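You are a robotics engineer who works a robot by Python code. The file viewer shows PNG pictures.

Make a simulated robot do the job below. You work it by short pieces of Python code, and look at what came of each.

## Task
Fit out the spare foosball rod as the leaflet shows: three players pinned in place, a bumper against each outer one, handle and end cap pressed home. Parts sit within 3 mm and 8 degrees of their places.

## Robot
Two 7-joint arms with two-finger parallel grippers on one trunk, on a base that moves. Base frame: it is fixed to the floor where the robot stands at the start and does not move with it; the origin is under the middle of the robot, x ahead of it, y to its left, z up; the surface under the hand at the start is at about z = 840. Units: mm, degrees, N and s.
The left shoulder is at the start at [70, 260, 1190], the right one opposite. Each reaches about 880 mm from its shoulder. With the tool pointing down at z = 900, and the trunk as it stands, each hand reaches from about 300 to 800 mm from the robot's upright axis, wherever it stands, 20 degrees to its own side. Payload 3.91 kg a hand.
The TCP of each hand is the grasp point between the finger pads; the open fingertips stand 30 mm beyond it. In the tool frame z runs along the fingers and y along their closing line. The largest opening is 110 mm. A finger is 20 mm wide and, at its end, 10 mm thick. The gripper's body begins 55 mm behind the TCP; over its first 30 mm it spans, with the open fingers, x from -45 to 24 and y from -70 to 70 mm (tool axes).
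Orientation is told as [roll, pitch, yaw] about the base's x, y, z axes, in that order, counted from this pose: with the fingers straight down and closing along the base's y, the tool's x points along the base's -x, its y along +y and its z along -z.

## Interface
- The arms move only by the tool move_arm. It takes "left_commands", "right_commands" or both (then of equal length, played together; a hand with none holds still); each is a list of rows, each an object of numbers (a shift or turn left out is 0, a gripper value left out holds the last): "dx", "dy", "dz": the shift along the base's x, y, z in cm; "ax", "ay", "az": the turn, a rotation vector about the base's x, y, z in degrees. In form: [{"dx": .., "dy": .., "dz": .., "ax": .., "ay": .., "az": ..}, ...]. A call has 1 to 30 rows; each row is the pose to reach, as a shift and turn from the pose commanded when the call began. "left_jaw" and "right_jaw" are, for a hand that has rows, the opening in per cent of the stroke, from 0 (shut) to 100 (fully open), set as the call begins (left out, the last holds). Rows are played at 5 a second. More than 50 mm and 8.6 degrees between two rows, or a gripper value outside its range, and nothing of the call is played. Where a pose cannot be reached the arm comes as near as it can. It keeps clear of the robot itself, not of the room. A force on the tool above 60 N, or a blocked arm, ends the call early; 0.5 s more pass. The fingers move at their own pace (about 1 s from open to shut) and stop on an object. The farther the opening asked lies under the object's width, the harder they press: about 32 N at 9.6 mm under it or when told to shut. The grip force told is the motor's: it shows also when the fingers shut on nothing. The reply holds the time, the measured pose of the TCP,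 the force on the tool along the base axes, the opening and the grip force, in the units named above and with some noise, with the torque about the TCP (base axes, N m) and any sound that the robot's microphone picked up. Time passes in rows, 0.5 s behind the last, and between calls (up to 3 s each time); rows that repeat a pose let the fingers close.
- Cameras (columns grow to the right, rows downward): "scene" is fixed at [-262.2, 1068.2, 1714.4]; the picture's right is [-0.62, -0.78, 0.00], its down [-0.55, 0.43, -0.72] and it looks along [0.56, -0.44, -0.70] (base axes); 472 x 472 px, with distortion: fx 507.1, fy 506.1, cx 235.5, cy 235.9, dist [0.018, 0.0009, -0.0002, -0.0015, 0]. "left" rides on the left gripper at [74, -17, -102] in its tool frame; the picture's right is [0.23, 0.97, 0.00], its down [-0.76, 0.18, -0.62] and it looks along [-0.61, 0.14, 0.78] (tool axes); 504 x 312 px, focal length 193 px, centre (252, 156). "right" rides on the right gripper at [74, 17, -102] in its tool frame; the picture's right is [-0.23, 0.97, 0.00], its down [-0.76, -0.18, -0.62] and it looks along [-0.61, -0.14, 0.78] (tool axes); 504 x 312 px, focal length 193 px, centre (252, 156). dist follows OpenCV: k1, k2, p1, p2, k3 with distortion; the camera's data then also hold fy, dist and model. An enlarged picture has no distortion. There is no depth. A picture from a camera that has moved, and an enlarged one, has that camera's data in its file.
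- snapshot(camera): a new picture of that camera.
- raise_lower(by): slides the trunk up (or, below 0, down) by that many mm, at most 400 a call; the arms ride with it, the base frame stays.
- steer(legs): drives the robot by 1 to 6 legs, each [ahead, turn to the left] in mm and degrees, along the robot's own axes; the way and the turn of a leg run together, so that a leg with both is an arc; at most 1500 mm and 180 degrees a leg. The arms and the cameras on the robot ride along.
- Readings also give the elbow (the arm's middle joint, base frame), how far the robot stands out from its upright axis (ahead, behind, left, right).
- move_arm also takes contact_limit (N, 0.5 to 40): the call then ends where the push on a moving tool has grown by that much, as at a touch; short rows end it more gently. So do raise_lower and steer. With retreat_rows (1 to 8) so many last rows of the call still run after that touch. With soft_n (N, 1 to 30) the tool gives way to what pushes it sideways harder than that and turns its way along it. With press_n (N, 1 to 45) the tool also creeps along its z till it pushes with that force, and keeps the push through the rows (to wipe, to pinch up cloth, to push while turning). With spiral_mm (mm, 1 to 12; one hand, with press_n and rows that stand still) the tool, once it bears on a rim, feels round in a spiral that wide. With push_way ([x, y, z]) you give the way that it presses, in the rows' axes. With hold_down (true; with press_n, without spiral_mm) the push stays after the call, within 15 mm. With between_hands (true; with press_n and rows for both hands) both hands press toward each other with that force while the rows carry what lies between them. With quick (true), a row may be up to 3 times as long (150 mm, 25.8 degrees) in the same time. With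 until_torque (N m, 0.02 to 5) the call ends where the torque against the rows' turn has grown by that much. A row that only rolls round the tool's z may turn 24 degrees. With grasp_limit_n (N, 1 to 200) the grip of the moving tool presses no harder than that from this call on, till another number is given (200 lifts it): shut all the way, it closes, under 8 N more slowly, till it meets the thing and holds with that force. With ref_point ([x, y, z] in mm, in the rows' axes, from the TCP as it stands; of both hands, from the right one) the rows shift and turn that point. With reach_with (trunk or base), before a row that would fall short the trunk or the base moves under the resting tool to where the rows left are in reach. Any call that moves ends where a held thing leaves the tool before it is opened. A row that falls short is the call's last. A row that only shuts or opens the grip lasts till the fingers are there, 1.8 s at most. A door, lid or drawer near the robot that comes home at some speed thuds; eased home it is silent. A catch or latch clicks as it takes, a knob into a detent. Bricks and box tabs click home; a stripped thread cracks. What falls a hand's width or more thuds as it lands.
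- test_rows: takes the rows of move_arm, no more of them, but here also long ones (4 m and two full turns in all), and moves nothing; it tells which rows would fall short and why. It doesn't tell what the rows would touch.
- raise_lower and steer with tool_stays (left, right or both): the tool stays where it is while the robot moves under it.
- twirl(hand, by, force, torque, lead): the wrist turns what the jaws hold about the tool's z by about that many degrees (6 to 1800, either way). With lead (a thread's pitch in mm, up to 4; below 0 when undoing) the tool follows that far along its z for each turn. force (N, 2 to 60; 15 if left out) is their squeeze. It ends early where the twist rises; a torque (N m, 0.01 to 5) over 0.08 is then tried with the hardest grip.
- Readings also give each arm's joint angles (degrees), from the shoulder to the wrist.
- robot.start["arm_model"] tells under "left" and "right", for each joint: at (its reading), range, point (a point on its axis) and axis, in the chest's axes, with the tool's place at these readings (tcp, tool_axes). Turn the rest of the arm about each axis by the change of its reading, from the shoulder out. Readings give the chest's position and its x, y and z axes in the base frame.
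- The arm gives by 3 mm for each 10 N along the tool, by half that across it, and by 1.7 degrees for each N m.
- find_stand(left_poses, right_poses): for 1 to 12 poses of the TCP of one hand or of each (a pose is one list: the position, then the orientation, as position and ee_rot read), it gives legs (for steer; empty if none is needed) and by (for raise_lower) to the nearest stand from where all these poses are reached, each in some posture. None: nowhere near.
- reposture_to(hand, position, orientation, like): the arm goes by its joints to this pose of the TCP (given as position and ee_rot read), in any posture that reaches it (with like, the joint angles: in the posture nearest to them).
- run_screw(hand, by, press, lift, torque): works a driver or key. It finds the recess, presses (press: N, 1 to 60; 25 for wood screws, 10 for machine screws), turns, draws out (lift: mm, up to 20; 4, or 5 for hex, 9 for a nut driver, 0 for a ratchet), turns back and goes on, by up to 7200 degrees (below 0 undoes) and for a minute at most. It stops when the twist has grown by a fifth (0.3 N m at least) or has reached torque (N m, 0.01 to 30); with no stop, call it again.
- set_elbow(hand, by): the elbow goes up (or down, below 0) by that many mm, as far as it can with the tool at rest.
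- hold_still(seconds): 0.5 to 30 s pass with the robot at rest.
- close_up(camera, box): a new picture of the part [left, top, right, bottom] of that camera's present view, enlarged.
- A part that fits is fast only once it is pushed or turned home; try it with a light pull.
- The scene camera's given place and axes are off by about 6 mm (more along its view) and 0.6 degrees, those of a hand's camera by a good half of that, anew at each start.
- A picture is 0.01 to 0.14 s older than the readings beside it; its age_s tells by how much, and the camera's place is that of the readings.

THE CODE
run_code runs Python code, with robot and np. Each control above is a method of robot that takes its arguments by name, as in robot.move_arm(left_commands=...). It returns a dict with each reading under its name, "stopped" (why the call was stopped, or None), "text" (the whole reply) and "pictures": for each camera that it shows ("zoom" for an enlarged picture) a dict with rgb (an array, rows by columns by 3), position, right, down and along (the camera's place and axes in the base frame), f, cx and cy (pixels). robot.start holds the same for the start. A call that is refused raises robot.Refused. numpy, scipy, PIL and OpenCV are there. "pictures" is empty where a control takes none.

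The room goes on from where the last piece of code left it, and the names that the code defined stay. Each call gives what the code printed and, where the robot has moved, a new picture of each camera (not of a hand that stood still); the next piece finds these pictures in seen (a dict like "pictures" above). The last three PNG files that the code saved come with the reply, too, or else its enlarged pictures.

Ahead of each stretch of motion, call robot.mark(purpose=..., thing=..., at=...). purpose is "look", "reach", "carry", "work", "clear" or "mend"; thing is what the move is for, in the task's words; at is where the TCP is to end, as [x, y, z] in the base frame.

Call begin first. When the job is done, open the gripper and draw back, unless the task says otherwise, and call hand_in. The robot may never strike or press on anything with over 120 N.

Request:
begin()

```text
The code runs in /workdir/runs/start0.
t: 0.0
left_position: [332.8, 455.0, 1168.4]
left_ee_rot: [0.0, 0.0, -0.1]
left_ft_force: [0.3, -0.2, -0.2]
left_ft_torque: [0.01, 0.02, 0.01]
left_opening: 110.0
left_grasp_force: 0.0
left_joint angles: [1.8, 133.5, 11.8, 126.2, -69.7, 41.4, 138.0]
left_elbow: [90.6, 530.4, 1455.8]
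right_position: [315.8, 13.4, 1250.6]
right_ee_rot: [-0.1, 0.0, -0.1]
right_ft_force: [0.0, -0.5, 0.4]
right_ft_torque: [-0.01, 0.01, 0.02]
right_opening: 110.0
right_grasp_force: 0.1
right_joint angles: [140.6, 1.4, -80.8, 105.6, -81.6, 51.0, -157.4]
right_elbow: [306.3, -239.2, 1487.3]
trunk travel left (down, up): [-700.0, 240.0]
robot x, y, heading: [1.5, 3.6, 0.1]
stands out: [387.0, 284.0, 614.0, 323.0]
chest position: [0.8, -0.3, 1189.0]
chest axes: [[1.0, 0.0, -0.0001], [0.0, 1.0, -0.0002], [0.0001, 0.0002, 1.0]]
at 0 s; pictures: scene, right, left
```

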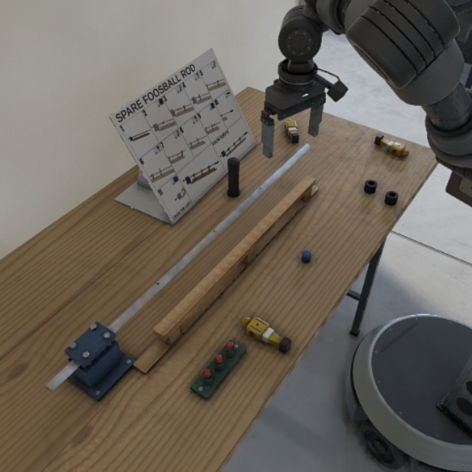

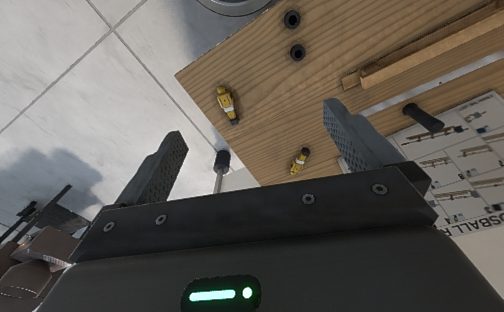

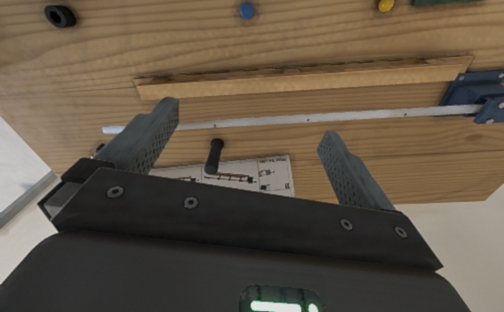

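```python
from PIL import Image
print(robot.start.keys())
def cu(cam, box, name):
    r = robot.close_up(camera=cam, box=box)
    p = r['pictures']['zoom']
    Image.fromarray(p['rgb']).save(name)
    return p
p=cu('scene',[105,45,260,225],'leaf.png')
print(p['rgb'].shape, {k:v for k,v in p.items() if k!='rgb'})
print({k:v for k,v in robot.start['pictures']['scene'].items() if k!='rgb'})
print(robot.start['arm_model'])
```

```text
dict_keys(['stopped', 'text', 't', 'left_position', 'left_ee_rot', 'left_ft_force', 'left_ft_torque', 'left_opening', 'left_grasp_force', 'left_joint angles', 'left_elbow', 'right_position', 'right_ee_rot', 'right_ft_force', 'right_ft_torque', 'right_opening', 'right_grasp_force', 'right_joint angles', 'right_elbow', 'trunk travel left (down, up)', 'robot x, y, heading', 'stands out', 'chest position', 'chest axes', 'pictures', 'arm_model'])
(472, 472, 3) {'position': array([-262.2, 1068.2, 1714.4]), 'right': array([-0.6205, -0.7842,  0.    ]), 'down': array([-0.5467,  0.4326, -0.7169]), 'along': array([ 0.5622, -0.4448, -0.6972]), 'f': 1330.8, 'cx': 374.5, 'cy': 500.4, 'age_s': 0.042}
{'position': array([-262.2, 1068.2, 1714.4]), 'right': array([-0.6205, -0.7842,  0.    ]), 'down': array([-0.5467,  0.4326, -0.7169]), 'along': array([ 0.5622, -0.4448, -0.6972]), 'f': 507.1, 'cx': 235.5, 'cy': 235.9, 'fy': 506.1, 'dist': array([ 0.018 ,  0.0009, -0.0002, -0.0015,  0.    ]), 'model': 'radial', 'age_s': 0.042}
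{'left': {'at': [1.84, 133.48, 11.83, 126.19, -69.65, 41.4, 137.96], 'range': [[-66.0, 170.0], [-23.0, 147.0], [-147.0, 147.0], [2.0, 144.0], [-84.0, 84.0], [-115.0, 115.0], [-172.0, 172.0]], 'point': [[69.9, 187.5, 0.1], [69.9, 259.9, 0.1], [67.4, 342.3, 78.2], [91.7, 530.0, 266.0], [294.3, 419.8, 226.0], [332.4, 454.1, 167.9], [332.4, 454.2, 112.9]], 'axis': [[0.0, -1.0, -0.0002], [0.9995, 0.0, 0.0323], [0.0222, -0.7254, -0.6879], [0.2278, 0.6737, -0.703], [-0.5568, -0.5022, -0.6616], [-0.6698, 0.7426, 0.0001], [-0.0002, -0.0003, 1.0]], 'slides': [False, False, False, False, False, False, False], 'tcp': [332.4, 454.2, -22.1], 'tool_axes': [[-1.0, -0.0002, -0.0002], [-0.0002, 1.0, 0.0003], [0.0002, 0.0003, -1.0]]}, 'right': {'at': [140.64, 1.37, -80.78, 105.56, -81.59, 50.97, -157.36], 'range': [[-66.0, 170.0], [-23.0, 147.0], [-147.0, 147.0], [2.0, 144.0], [-84.0, 84.0], [-115.0, 115.0], [-172.0, 172.0]], 'point': [[69.9, -188.0, 0.0], [69.9, -260.4, 0.0], [141.8, -263.1, 87.8], [306.4, -238.9, 296.2], [260.6, -9.3, 299.1], [316.2, 13.8, 250.3], [316.2, 13.9, 195.3]], 'axis': [[0.0, -1.0, -0.0002], [0.7732, 0.0001, -0.6342], [0.634, -0.0241, 0.773], [-0.7656, -0.1604, 0.623], [0.5815, 0.2414, 0.7769], [-0.384, 0.9233, 0.0005], [-0.0001, 0.0005, -1.0]], 'slides': [False, False, False, False, False, False, False], 'tcp': [316.2, 13.9, 60.3], 'tool_axes': [[-1.0, 0.001, 0.0001], [0.001, 1.0, 0.0005], [-0.0001, 0.0005, -1.0]]}}
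at 0 s; pictures: leaf.png
```

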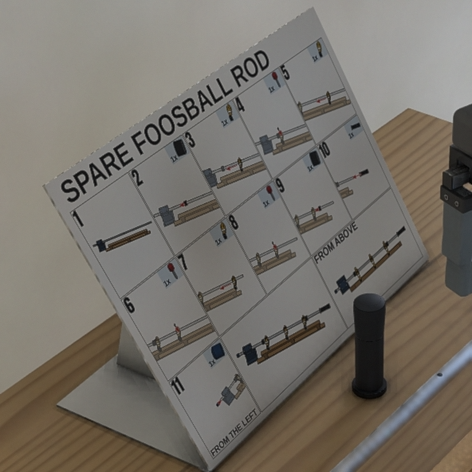

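```python
import cv2
def mosaic(cam, box, tile=78, n=1):
    # returns undistorted mosaic in pinhole coordinates scaled by S
    out=[]
    for y in range(box[1], box[3], tile-8):
        for x in range(box[0], box[2], tile-8):
            x2=min(x,472-tile); y2=min(y,472-tile)
            acc=None
            for i in range(n):
                r=robot.close_up(camera=cam, box=[x2,y2,x2+tile,y2+tile])['pictures']['zoom']
                acc=r['rgb'].astype(float) if acc is None else acc+r['rgb']
            r['rgb']=acc/n
            out.append(r)
    return out
tiles=mosaic('scene',[105,42,255,230],n=3)
F=3000.
def stitch(tiles,F):
    xs=[];ys=[]
    for t in tiles:
        h,w=t['rgb'].shape[:2]
        xs+= [(0-t['cx'])/t['f']*F,(w-t['cx'])/t['f']*F]; ys+=[(0-t['cy'])/t['f']*F,(h-t['cy'])/t['f']*F]
    x0,y0=np.floor(min(xs)),np.floor(min(ys)); W=int(max(xs)-x0); H=int(max(ys)-y0)
    acc=np.zeros((H,W,3)); wt=np.zeros((H,W))
    for t in tiles:
        s=F/t['f']
        M=np.array([[s,0,-t['cx']*s-x0],[0,s,-t['cy']*s-y0]])
        acc+=cv2.warpAffine(t['rgb'].astype(float),M,(W,H),flags=cv2.INTER_CUBIC,borderMode=cv2.BORDER_REPLICATE)*(m:=cv2.warpAffine(np.ones(t['rgb'].shape[:2]),M,(W,H)))[...,None]
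        wt+=m
    img=np.clip(acc/np.maximum(wt,1e-6)[...,None],0,255).astype(np.uint8)
    d={k:tiles[0][k] for k in ['position','right','down','along']}; d.update(f=F,cx=-x0,cy=-y0,rgb=img)
    return d
L=stitch(tiles,F)
Image.fromarray(L['rgb']).save('leaf.png'); print(L['rgb'].shape,L['cx'],L['cy'])
```

```text
(1289, 1289, 3) 771.0 1147.0
at 0 s; pictures: leaf.png
```

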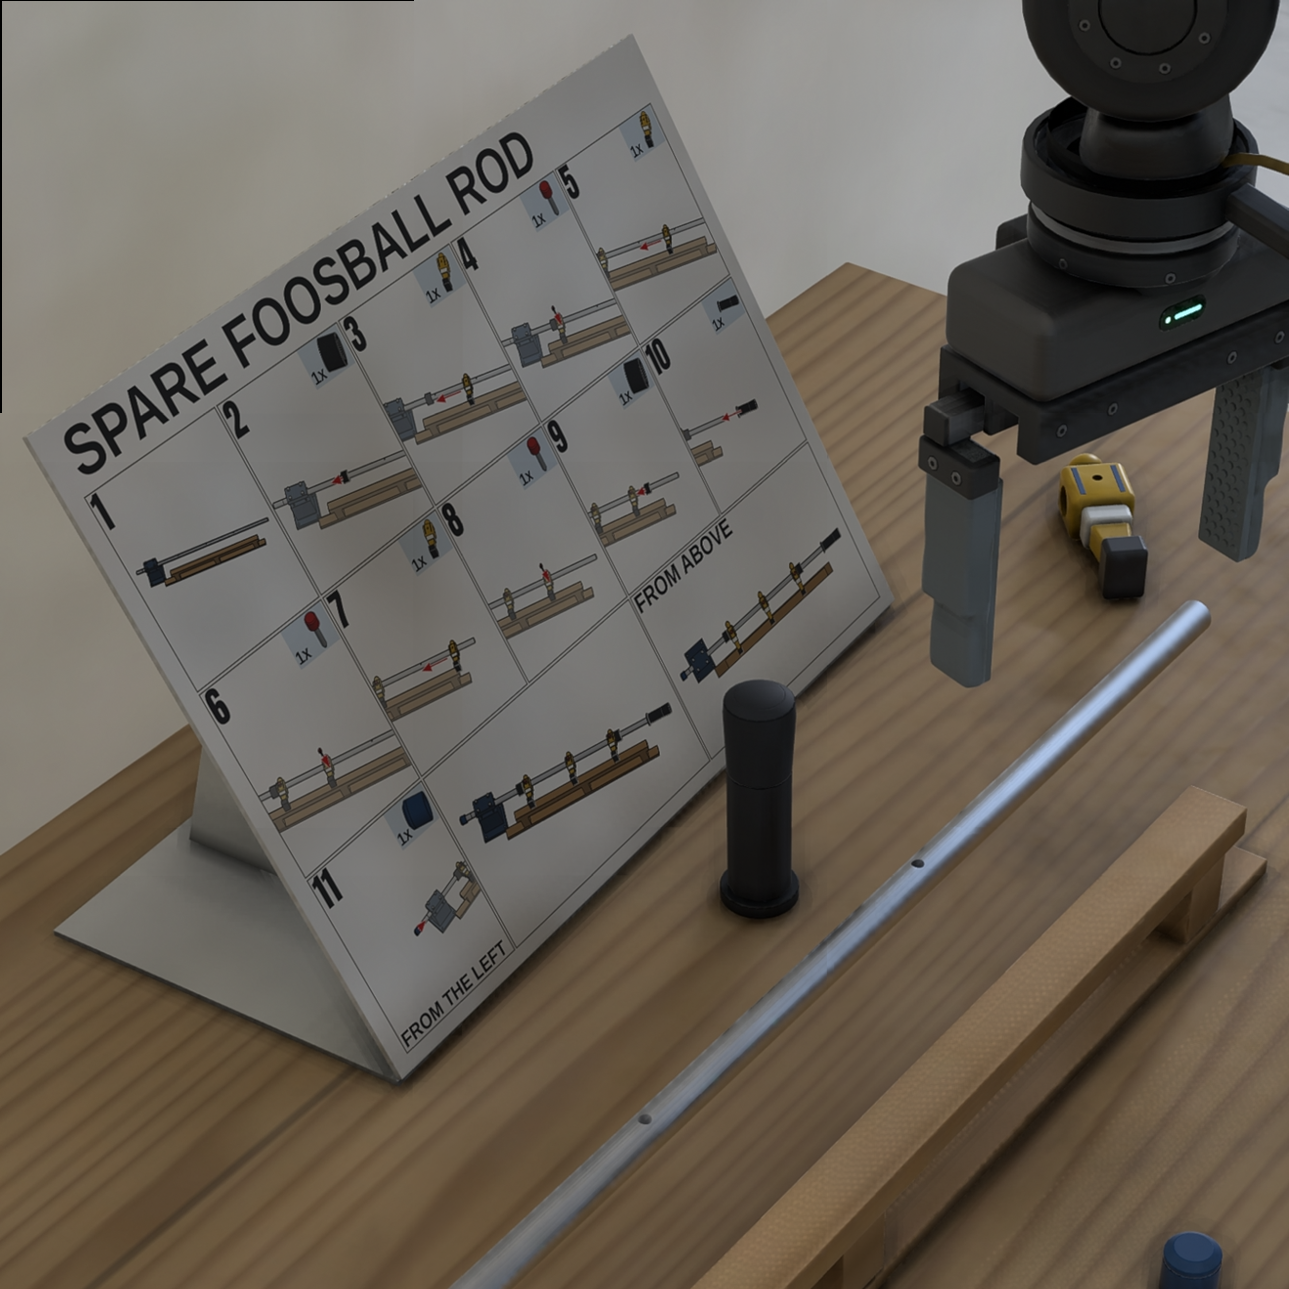

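```python
src=np.float32([[28,436],[632,34],[893,603],[405,1078]])
Wd,Hd=2000,1500
Hm=cv2.getPerspectiveTransform(src,np.float32([[0,0],[Wd,0],[Wd,Hd],[0,Hd]]))
R=cv2.warpPerspective(L['rgb'],Hm,(Wd,Hd),flags=cv2.INTER_CUBIC)
R=np.clip(R.astype(float)*1.7,0,255).astype(np.uint8)
Image.fromarray(R).save('leafr.png')
S=stitch(mosaic('scene',[30,100,430,410],n=1),F)
print(S['rgb'].shape,S['cx'],S['cy'])
Image.fromarray(S['rgb']).save('S.png')
```

```text
(2118, 2527, 3) 1212.0 805.0
at 0 s; pictures: leafr.png
```

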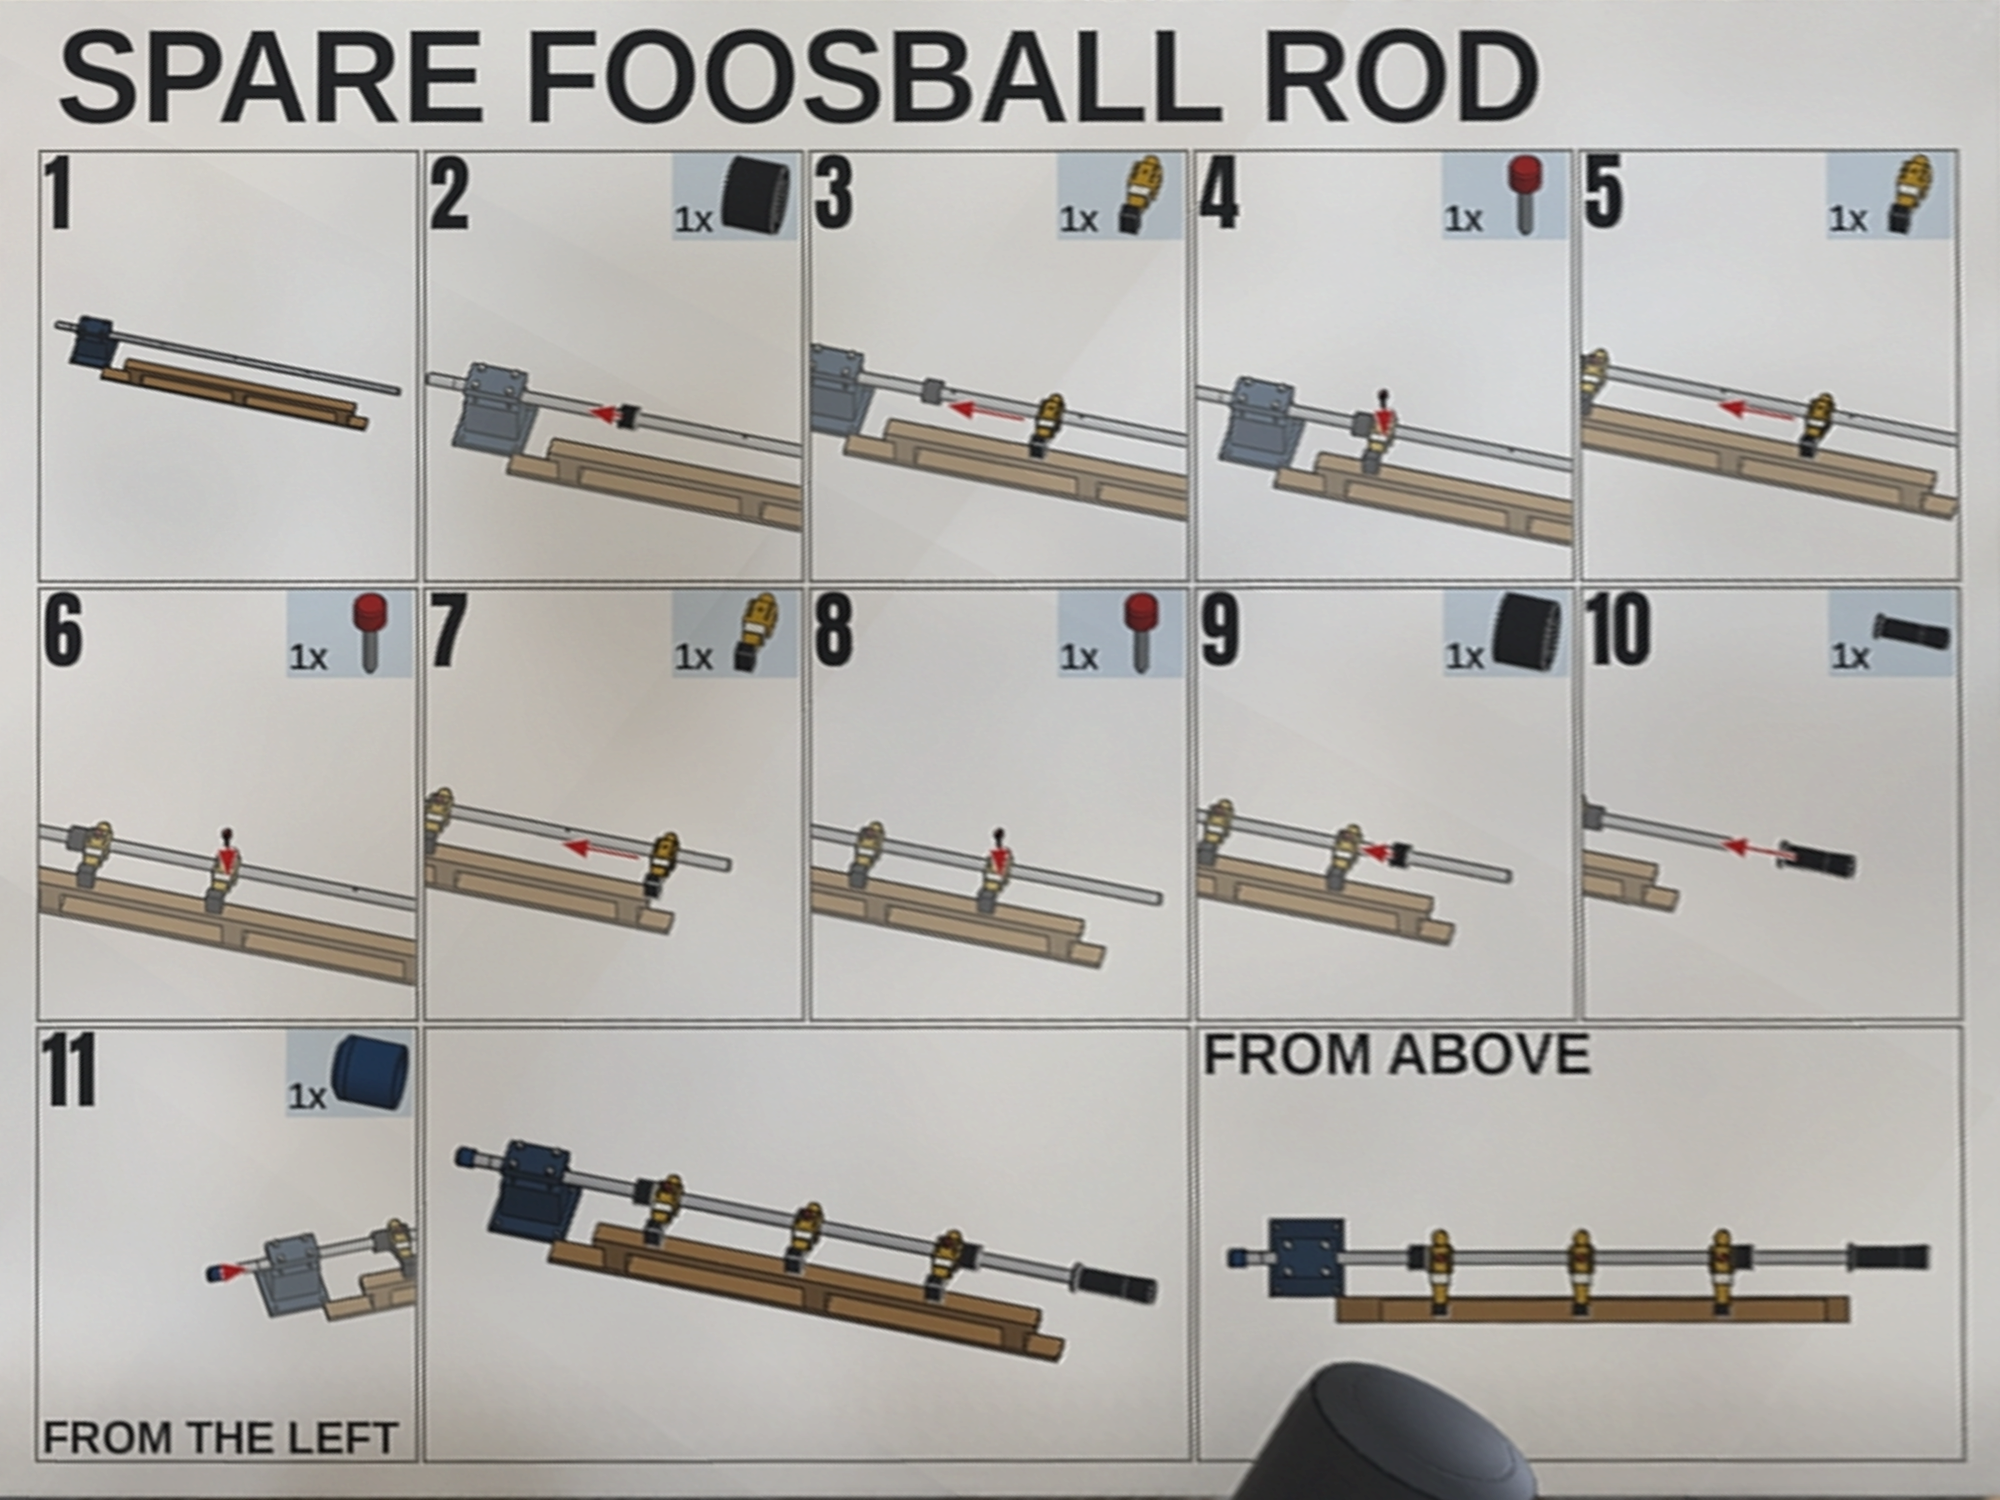

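View /workdir/runs/start0/S.png

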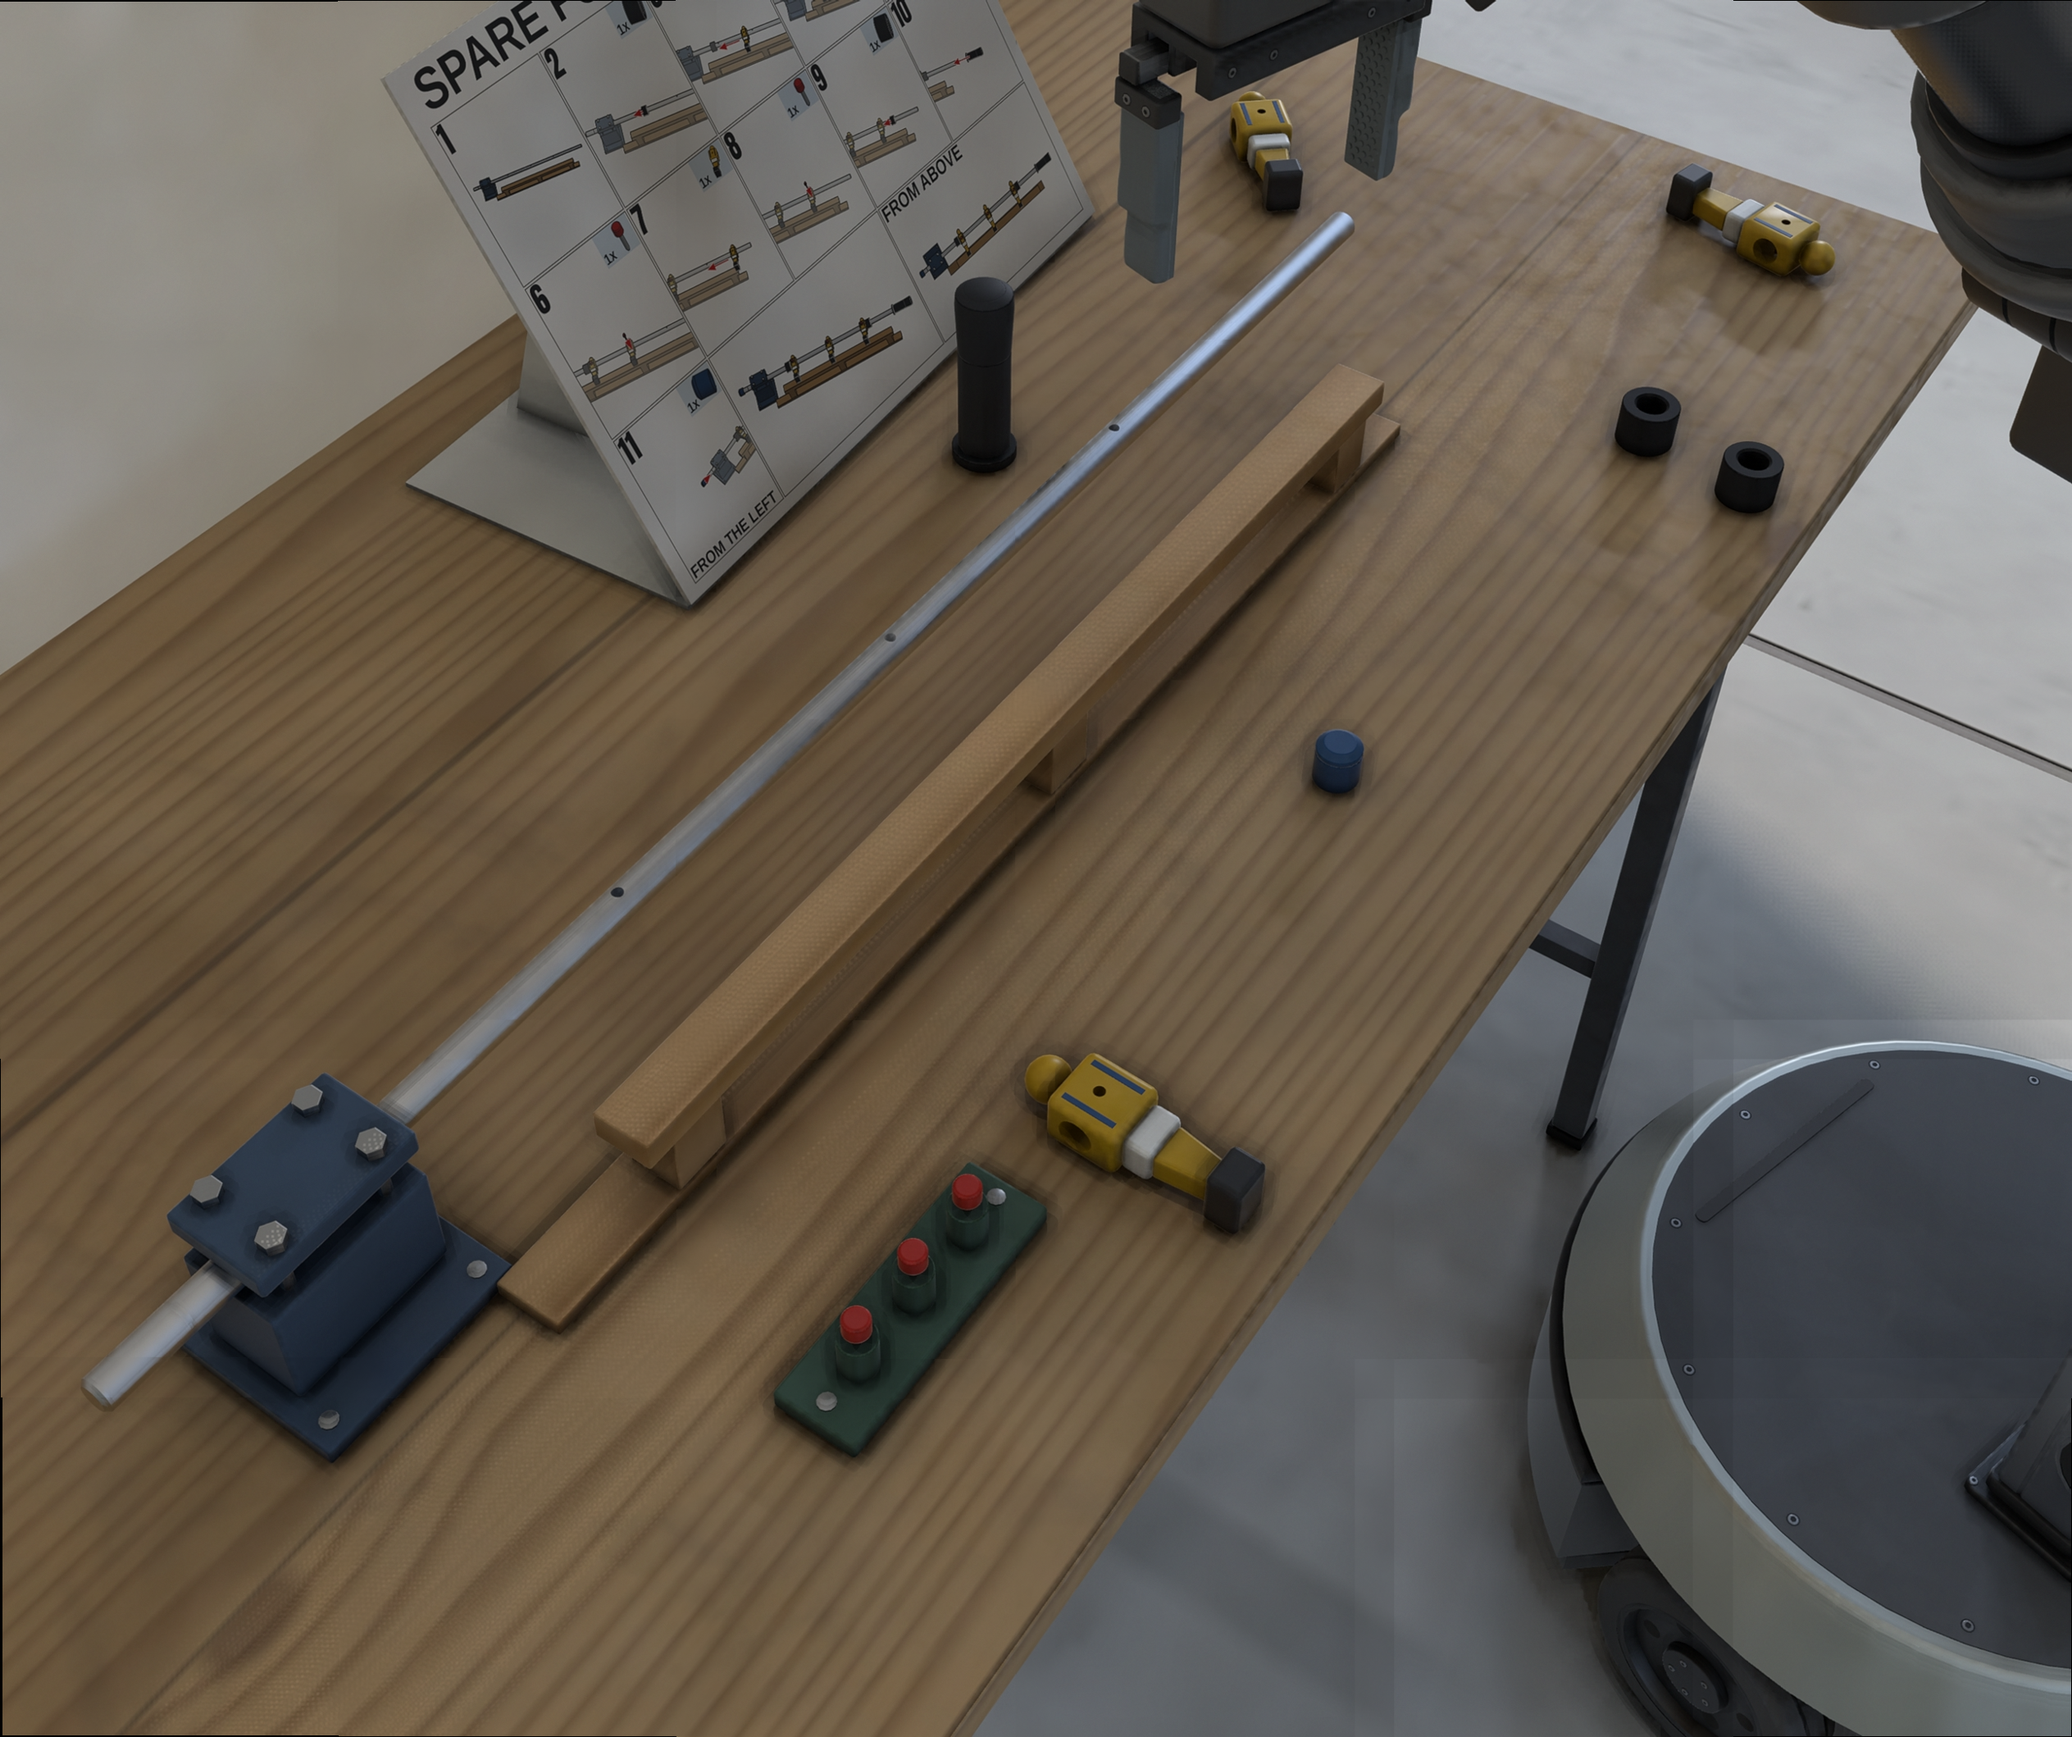

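```python
SZ={'scene':(472,472),'left':(504,312),'right':(504,312)}
def mos(cam, box, Z=6, n=1):
    W,H=SZ[cam]; tw,th=int(W/Z),int(H/Z)
    out=[]
    ys=list(range(box[1], max(box[1]+1,box[3]-4), th-4)); xs=list(range(box[0], max(box[0]+1,box[2]-4), tw-4))
    for y in ys:
        for x in xs:
            x2=max(0,min(x,W-tw)); y2=max(0,min(y,H-th)); acc=0
            for i in range(n):
                r=robot.close_up(camera=cam, box=[x2,y2,x2+tw,y2+th])['pictures']['zoom']
                acc=acc+r['rgb'].astype(float)
            r['rgb']=acc/n; out.append(r)
    f0=507.1 if cam=='scene' else 193.
    return stitch(out,f0*Z)
def save(d,name,gain=1.0,gamma=1.0):
    Image.fromarray(np.clip(255*(d['rgb']/255.*gain)**gamma,0,255).astype(np.uint8)).save(name)
def ray(c,u,v):
    d=np.array(c['along'])+np.array(c['right'])*(u-c['cx'])/c['f']+np.array(c['down'])*(v-c['cy'])/c['f']
    return np.array(c['position'],float),d/np.linalg.norm(d)
def onz(c,u,v,z):
    o,d=ray(c,u,v); return o+d*(z-o[2])/d[2]
def proj(c,p):
    q=np.array(p,float)-c['position']; w=q@c['along']
    return np.stack([c['cx']+c['f']*(q@c['right'])/w, c['cy']+c['f']*(q@c['down'])/w],-1)
def tri(obs):
    A=np.zeros((3,3)); b=np.zeros(3); rs=[]
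    for c,u,v in obs:
        o,d=ray(c,u,v); M=np.eye(3)-np.outer(d,d); A+=M; b+=M@o; rs.append((o,M))
    p=np.linalg.solve(A,b)
    return p,[np.linalg.norm(M@(p-o)) for o,M in rs]
np.set_printoptions(precision=2,suppress=True)
L0=mos('left',[0,0,504,200],Z=4); save(L0,'L0.png',gamma=0.8)
R0=mos('right',[170,0,504,200],Z=5); save(R0,'R0.png',gamma=0.8)
for d in (L0,R0): print(d['rgb'].shape,{k:v for k,v in d.items() if k!='rgb'})
```

```text
(903, 2015, 3) {'position': array([ 260.8,  438.2, 1269.8]), 'right': array([-0.23,  0.97, -0.  ]), 'down': array([0.76, 0.18, 0.62]), 'along': array([ 0.61,  0.14, -0.78]), 'f': 772.0, 'cx': np.float64(1008.0), 'cy': np.float64(624.0)}
(1179, 1668, 3) {'position': array([ 243.6,   32.6, 1353.7]), 'right': array([ 0.23,  0.97, -0.  ]), 'down': array([ 0.76, -0.18,  0.62]), 'along': array([ 0.61, -0.14, -0.78]), 'f': 965.0, 'cx': np.float64(410.0), 'cy': np.float64(780.0)}
at 0 s; pictures: R0.png
```

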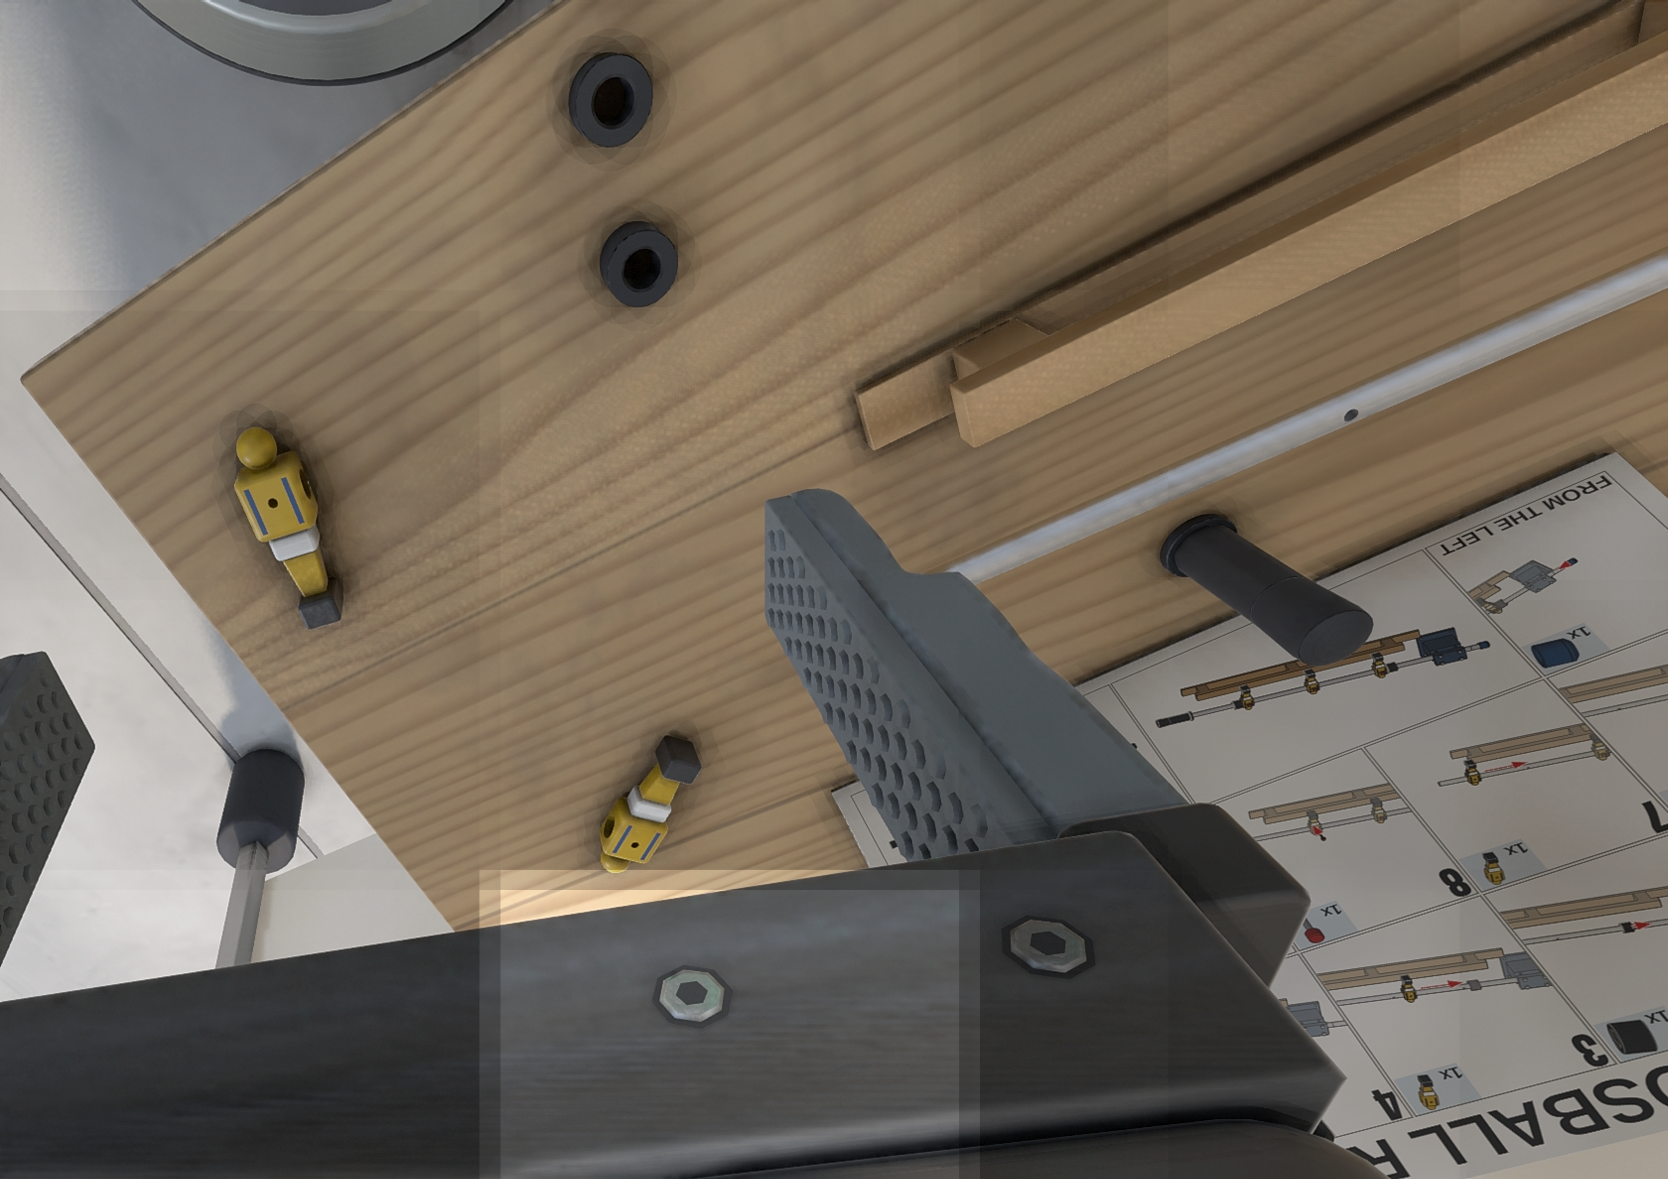

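View /workdir/runs/start0/L0.png

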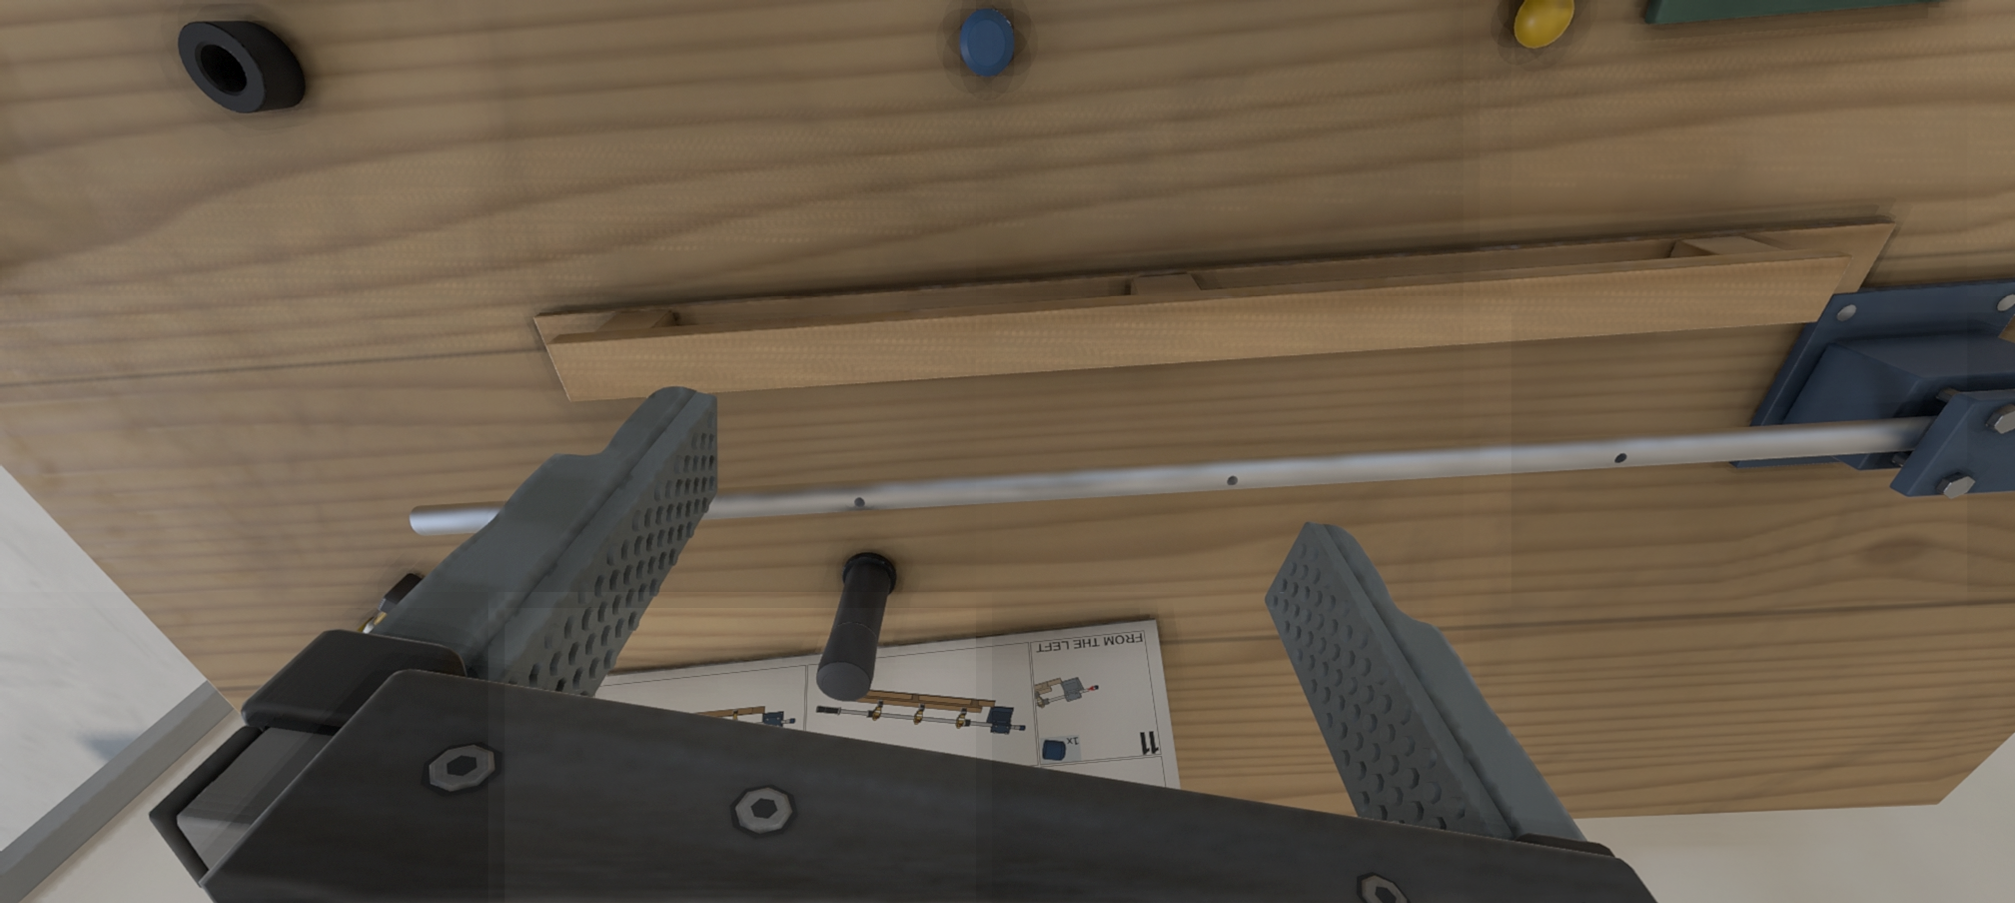

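```python
k=2527/2100
def s(u,v): return (S,(u+.5)*k-.5,(v+.5)*k-.5)
def l(u,v): return (L0,u,v)
def r_(u,v): return (R0,u,v)
P={'h1':[s(625.5,904),l(1620,457.5)],'h2':[s(902,646),l(1232,480.5)],'h3':[s(1129,433),l(859,501.5),r_(1351,414.5)],
'cap':[s(1358,756),l(987,43)],'bA':[s(1673,409),l(222,67),r_(641,268)],'bB':[s(1777,465),r_(612,100)],
'pA':[s(1810,225),r_(273,503)],'pB':[s(1277,112.5),r_(635,845)],'handle':[s(998,299),l(843,680),r_(1336,634)],
'rRn':[s(1402,387),l(551,344),r_(951,385)],'rRf':[s(1357,369),l(570,400),r_(972,446)],'rLn':[s(657,1160),l(1849,256)],'rLf':[s(604,1127),l(1817,321)],
'scr':[s(483,1285),l(1846,312)],'leaf':[s(702,611),l(1155,619),r_(1615,453)],'end':[s(1362,226),l(416,520)],
'bolt':[s(311,1112),l(1957,486)],'baseR':[s(1419,430),l(534,318),r_(857,394)],'head':[s(1060,1093),l(1544,17)]}
for n,o in P.items():
    p,e=tri(o); print(n,p,np.array(e))
```

```text
h1 [363.58 773.15 920.45] [2.41 2.41]
h2 [417.68 590.48 920.82] [1.6 1.6]
h3 [473.55 406.96 918.8 ] [1.5  1.92 0.76]
cap [273.82 432.27 864.35] [0.5 0.5]
bA [355.86 114.6  864.56] [0.97 1.37 0.52]
bB [290.21 107.56 865.15] [0.1 0.1]
pA [422.42 -83.5  867.31] [0.82 0.82]
pB [710.64  80.67 867.14] [0.22 0.22]
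handle [572.79 413.06 947.66] [1.93 1.5  0.81]
rRn [434.71 247.33 891.94] [3.91 2.87 3.58]
rRf [461.31 256.49 895.69] [1.21 1.53 0.53]
rLn [262.22 824.69 898.34] [2.57 2.57]
rLf [288.2  833.29 899.54] [1.91 1.91]
scr [285.15 896.54 851.05] [2.88 2.88]
leaf [564.72 611.9  846.98] [1.94 3.12 1.51]
end [538.11 180.06 915.27] [0.38 0.38]
bolt [335.63 927.31 937.2 ] [3.08 3.08]
baseR [443.31 219.9  847.16] [1.1  1.33 0.49]
head [214.   660.44 855.32] [2.24 2.24]
at 0 s; pictures: none, as the robot has not moved
```

```python
from scipy.spatial.transform import Rotation as Rot, Slerp
from scipy.optimize import least_squares
AM=robot.start['arm_model']
def fk(h,q,all=False):
    m=AM[h]; R=np.eye(3); t=np.zeros(3); pts=[]
    for i in range(7):
        a=np.array(m['axis'][i]); a=a/np.linalg.norm(a); p=np.array(m['point'][i])
        pts.append(R@p+t)
        Ri=Rot.from_rotvec(a*np.radians(q[i]-m['at'][i])).as_matrix()
        t=R@(p-Ri@p)+t; R=R@Ri
    tcp=R@np.array(m['tcp'])+t; Rt=R@np.array(m['tool_axes']).T
    return (tcp,Rt,np.array(pts)) if all else (tcp,Rt)
R0t=np.diag([-1.,1,-1])
def rpy2R(e): return Rot.from_euler('xyz',e,degrees=True).as_matrix()@R0t
def R2rpy(R): return Rot.from_matrix(R@R0t).as_euler('xyz',degrees=True)
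for i in range(4):
    r=robot.snapshot(camera='left'); print(r['pictures']['left']['position'],r['pictures']['left']['along']*1000)
print(r.keys())
def crop(d,box,sc=1,gamma=0.75):
    im=d['rgb'][box[1]:box[3],box[0]:box[2]]
    im=cv2.resize(im,None,fx=sc,fy=sc,interpolation=cv2.INTER_CUBIC)
    return np.clip(255*(im/255.)**gamma,0,255).astype(np.uint8)
Sc=mos('scene',[185,305,300,405],n=4)
print(Sc['rgb'].shape,Sc['cx'],Sc['cy'])
Image.fromarray(crop(Sc,[0,0,750,650],2)).save('a.png')
Image.fromarray(np.hstack([crop(R,[1090,150,1190,245],5,1),crop(R,[1860,150,1960,245],5,1),crop(R,[1680,1215,1780,1310],5,1)]) if False else np.hstack([cv2.resize(R[y:y+110,x:x+110],None,fx=5,fy=5,interpolation=cv2.INTER_CUBIC) for x,y in [(1085,140),(900,1210),(1670,1215)]])).save('b.png')
```

```text
[ 260.8  438.2 1269.8] [ 606.7  139.9 -782.6]
[ 260.8  438.2 1269.8] [ 606.7  139.9 -782.6]
[ 260.8  438.2 1269.8] [ 606.7  139.9 -782.6]
[ 260.8  438.2 1269.8] [ 606.7  139.9 -782.6]
dict_keys(['stopped', 'text', 'taken', 'pictures'])
(911, 912, 3) 303.0 -415.0
at 0 s; pictures: a.png, b.png
```

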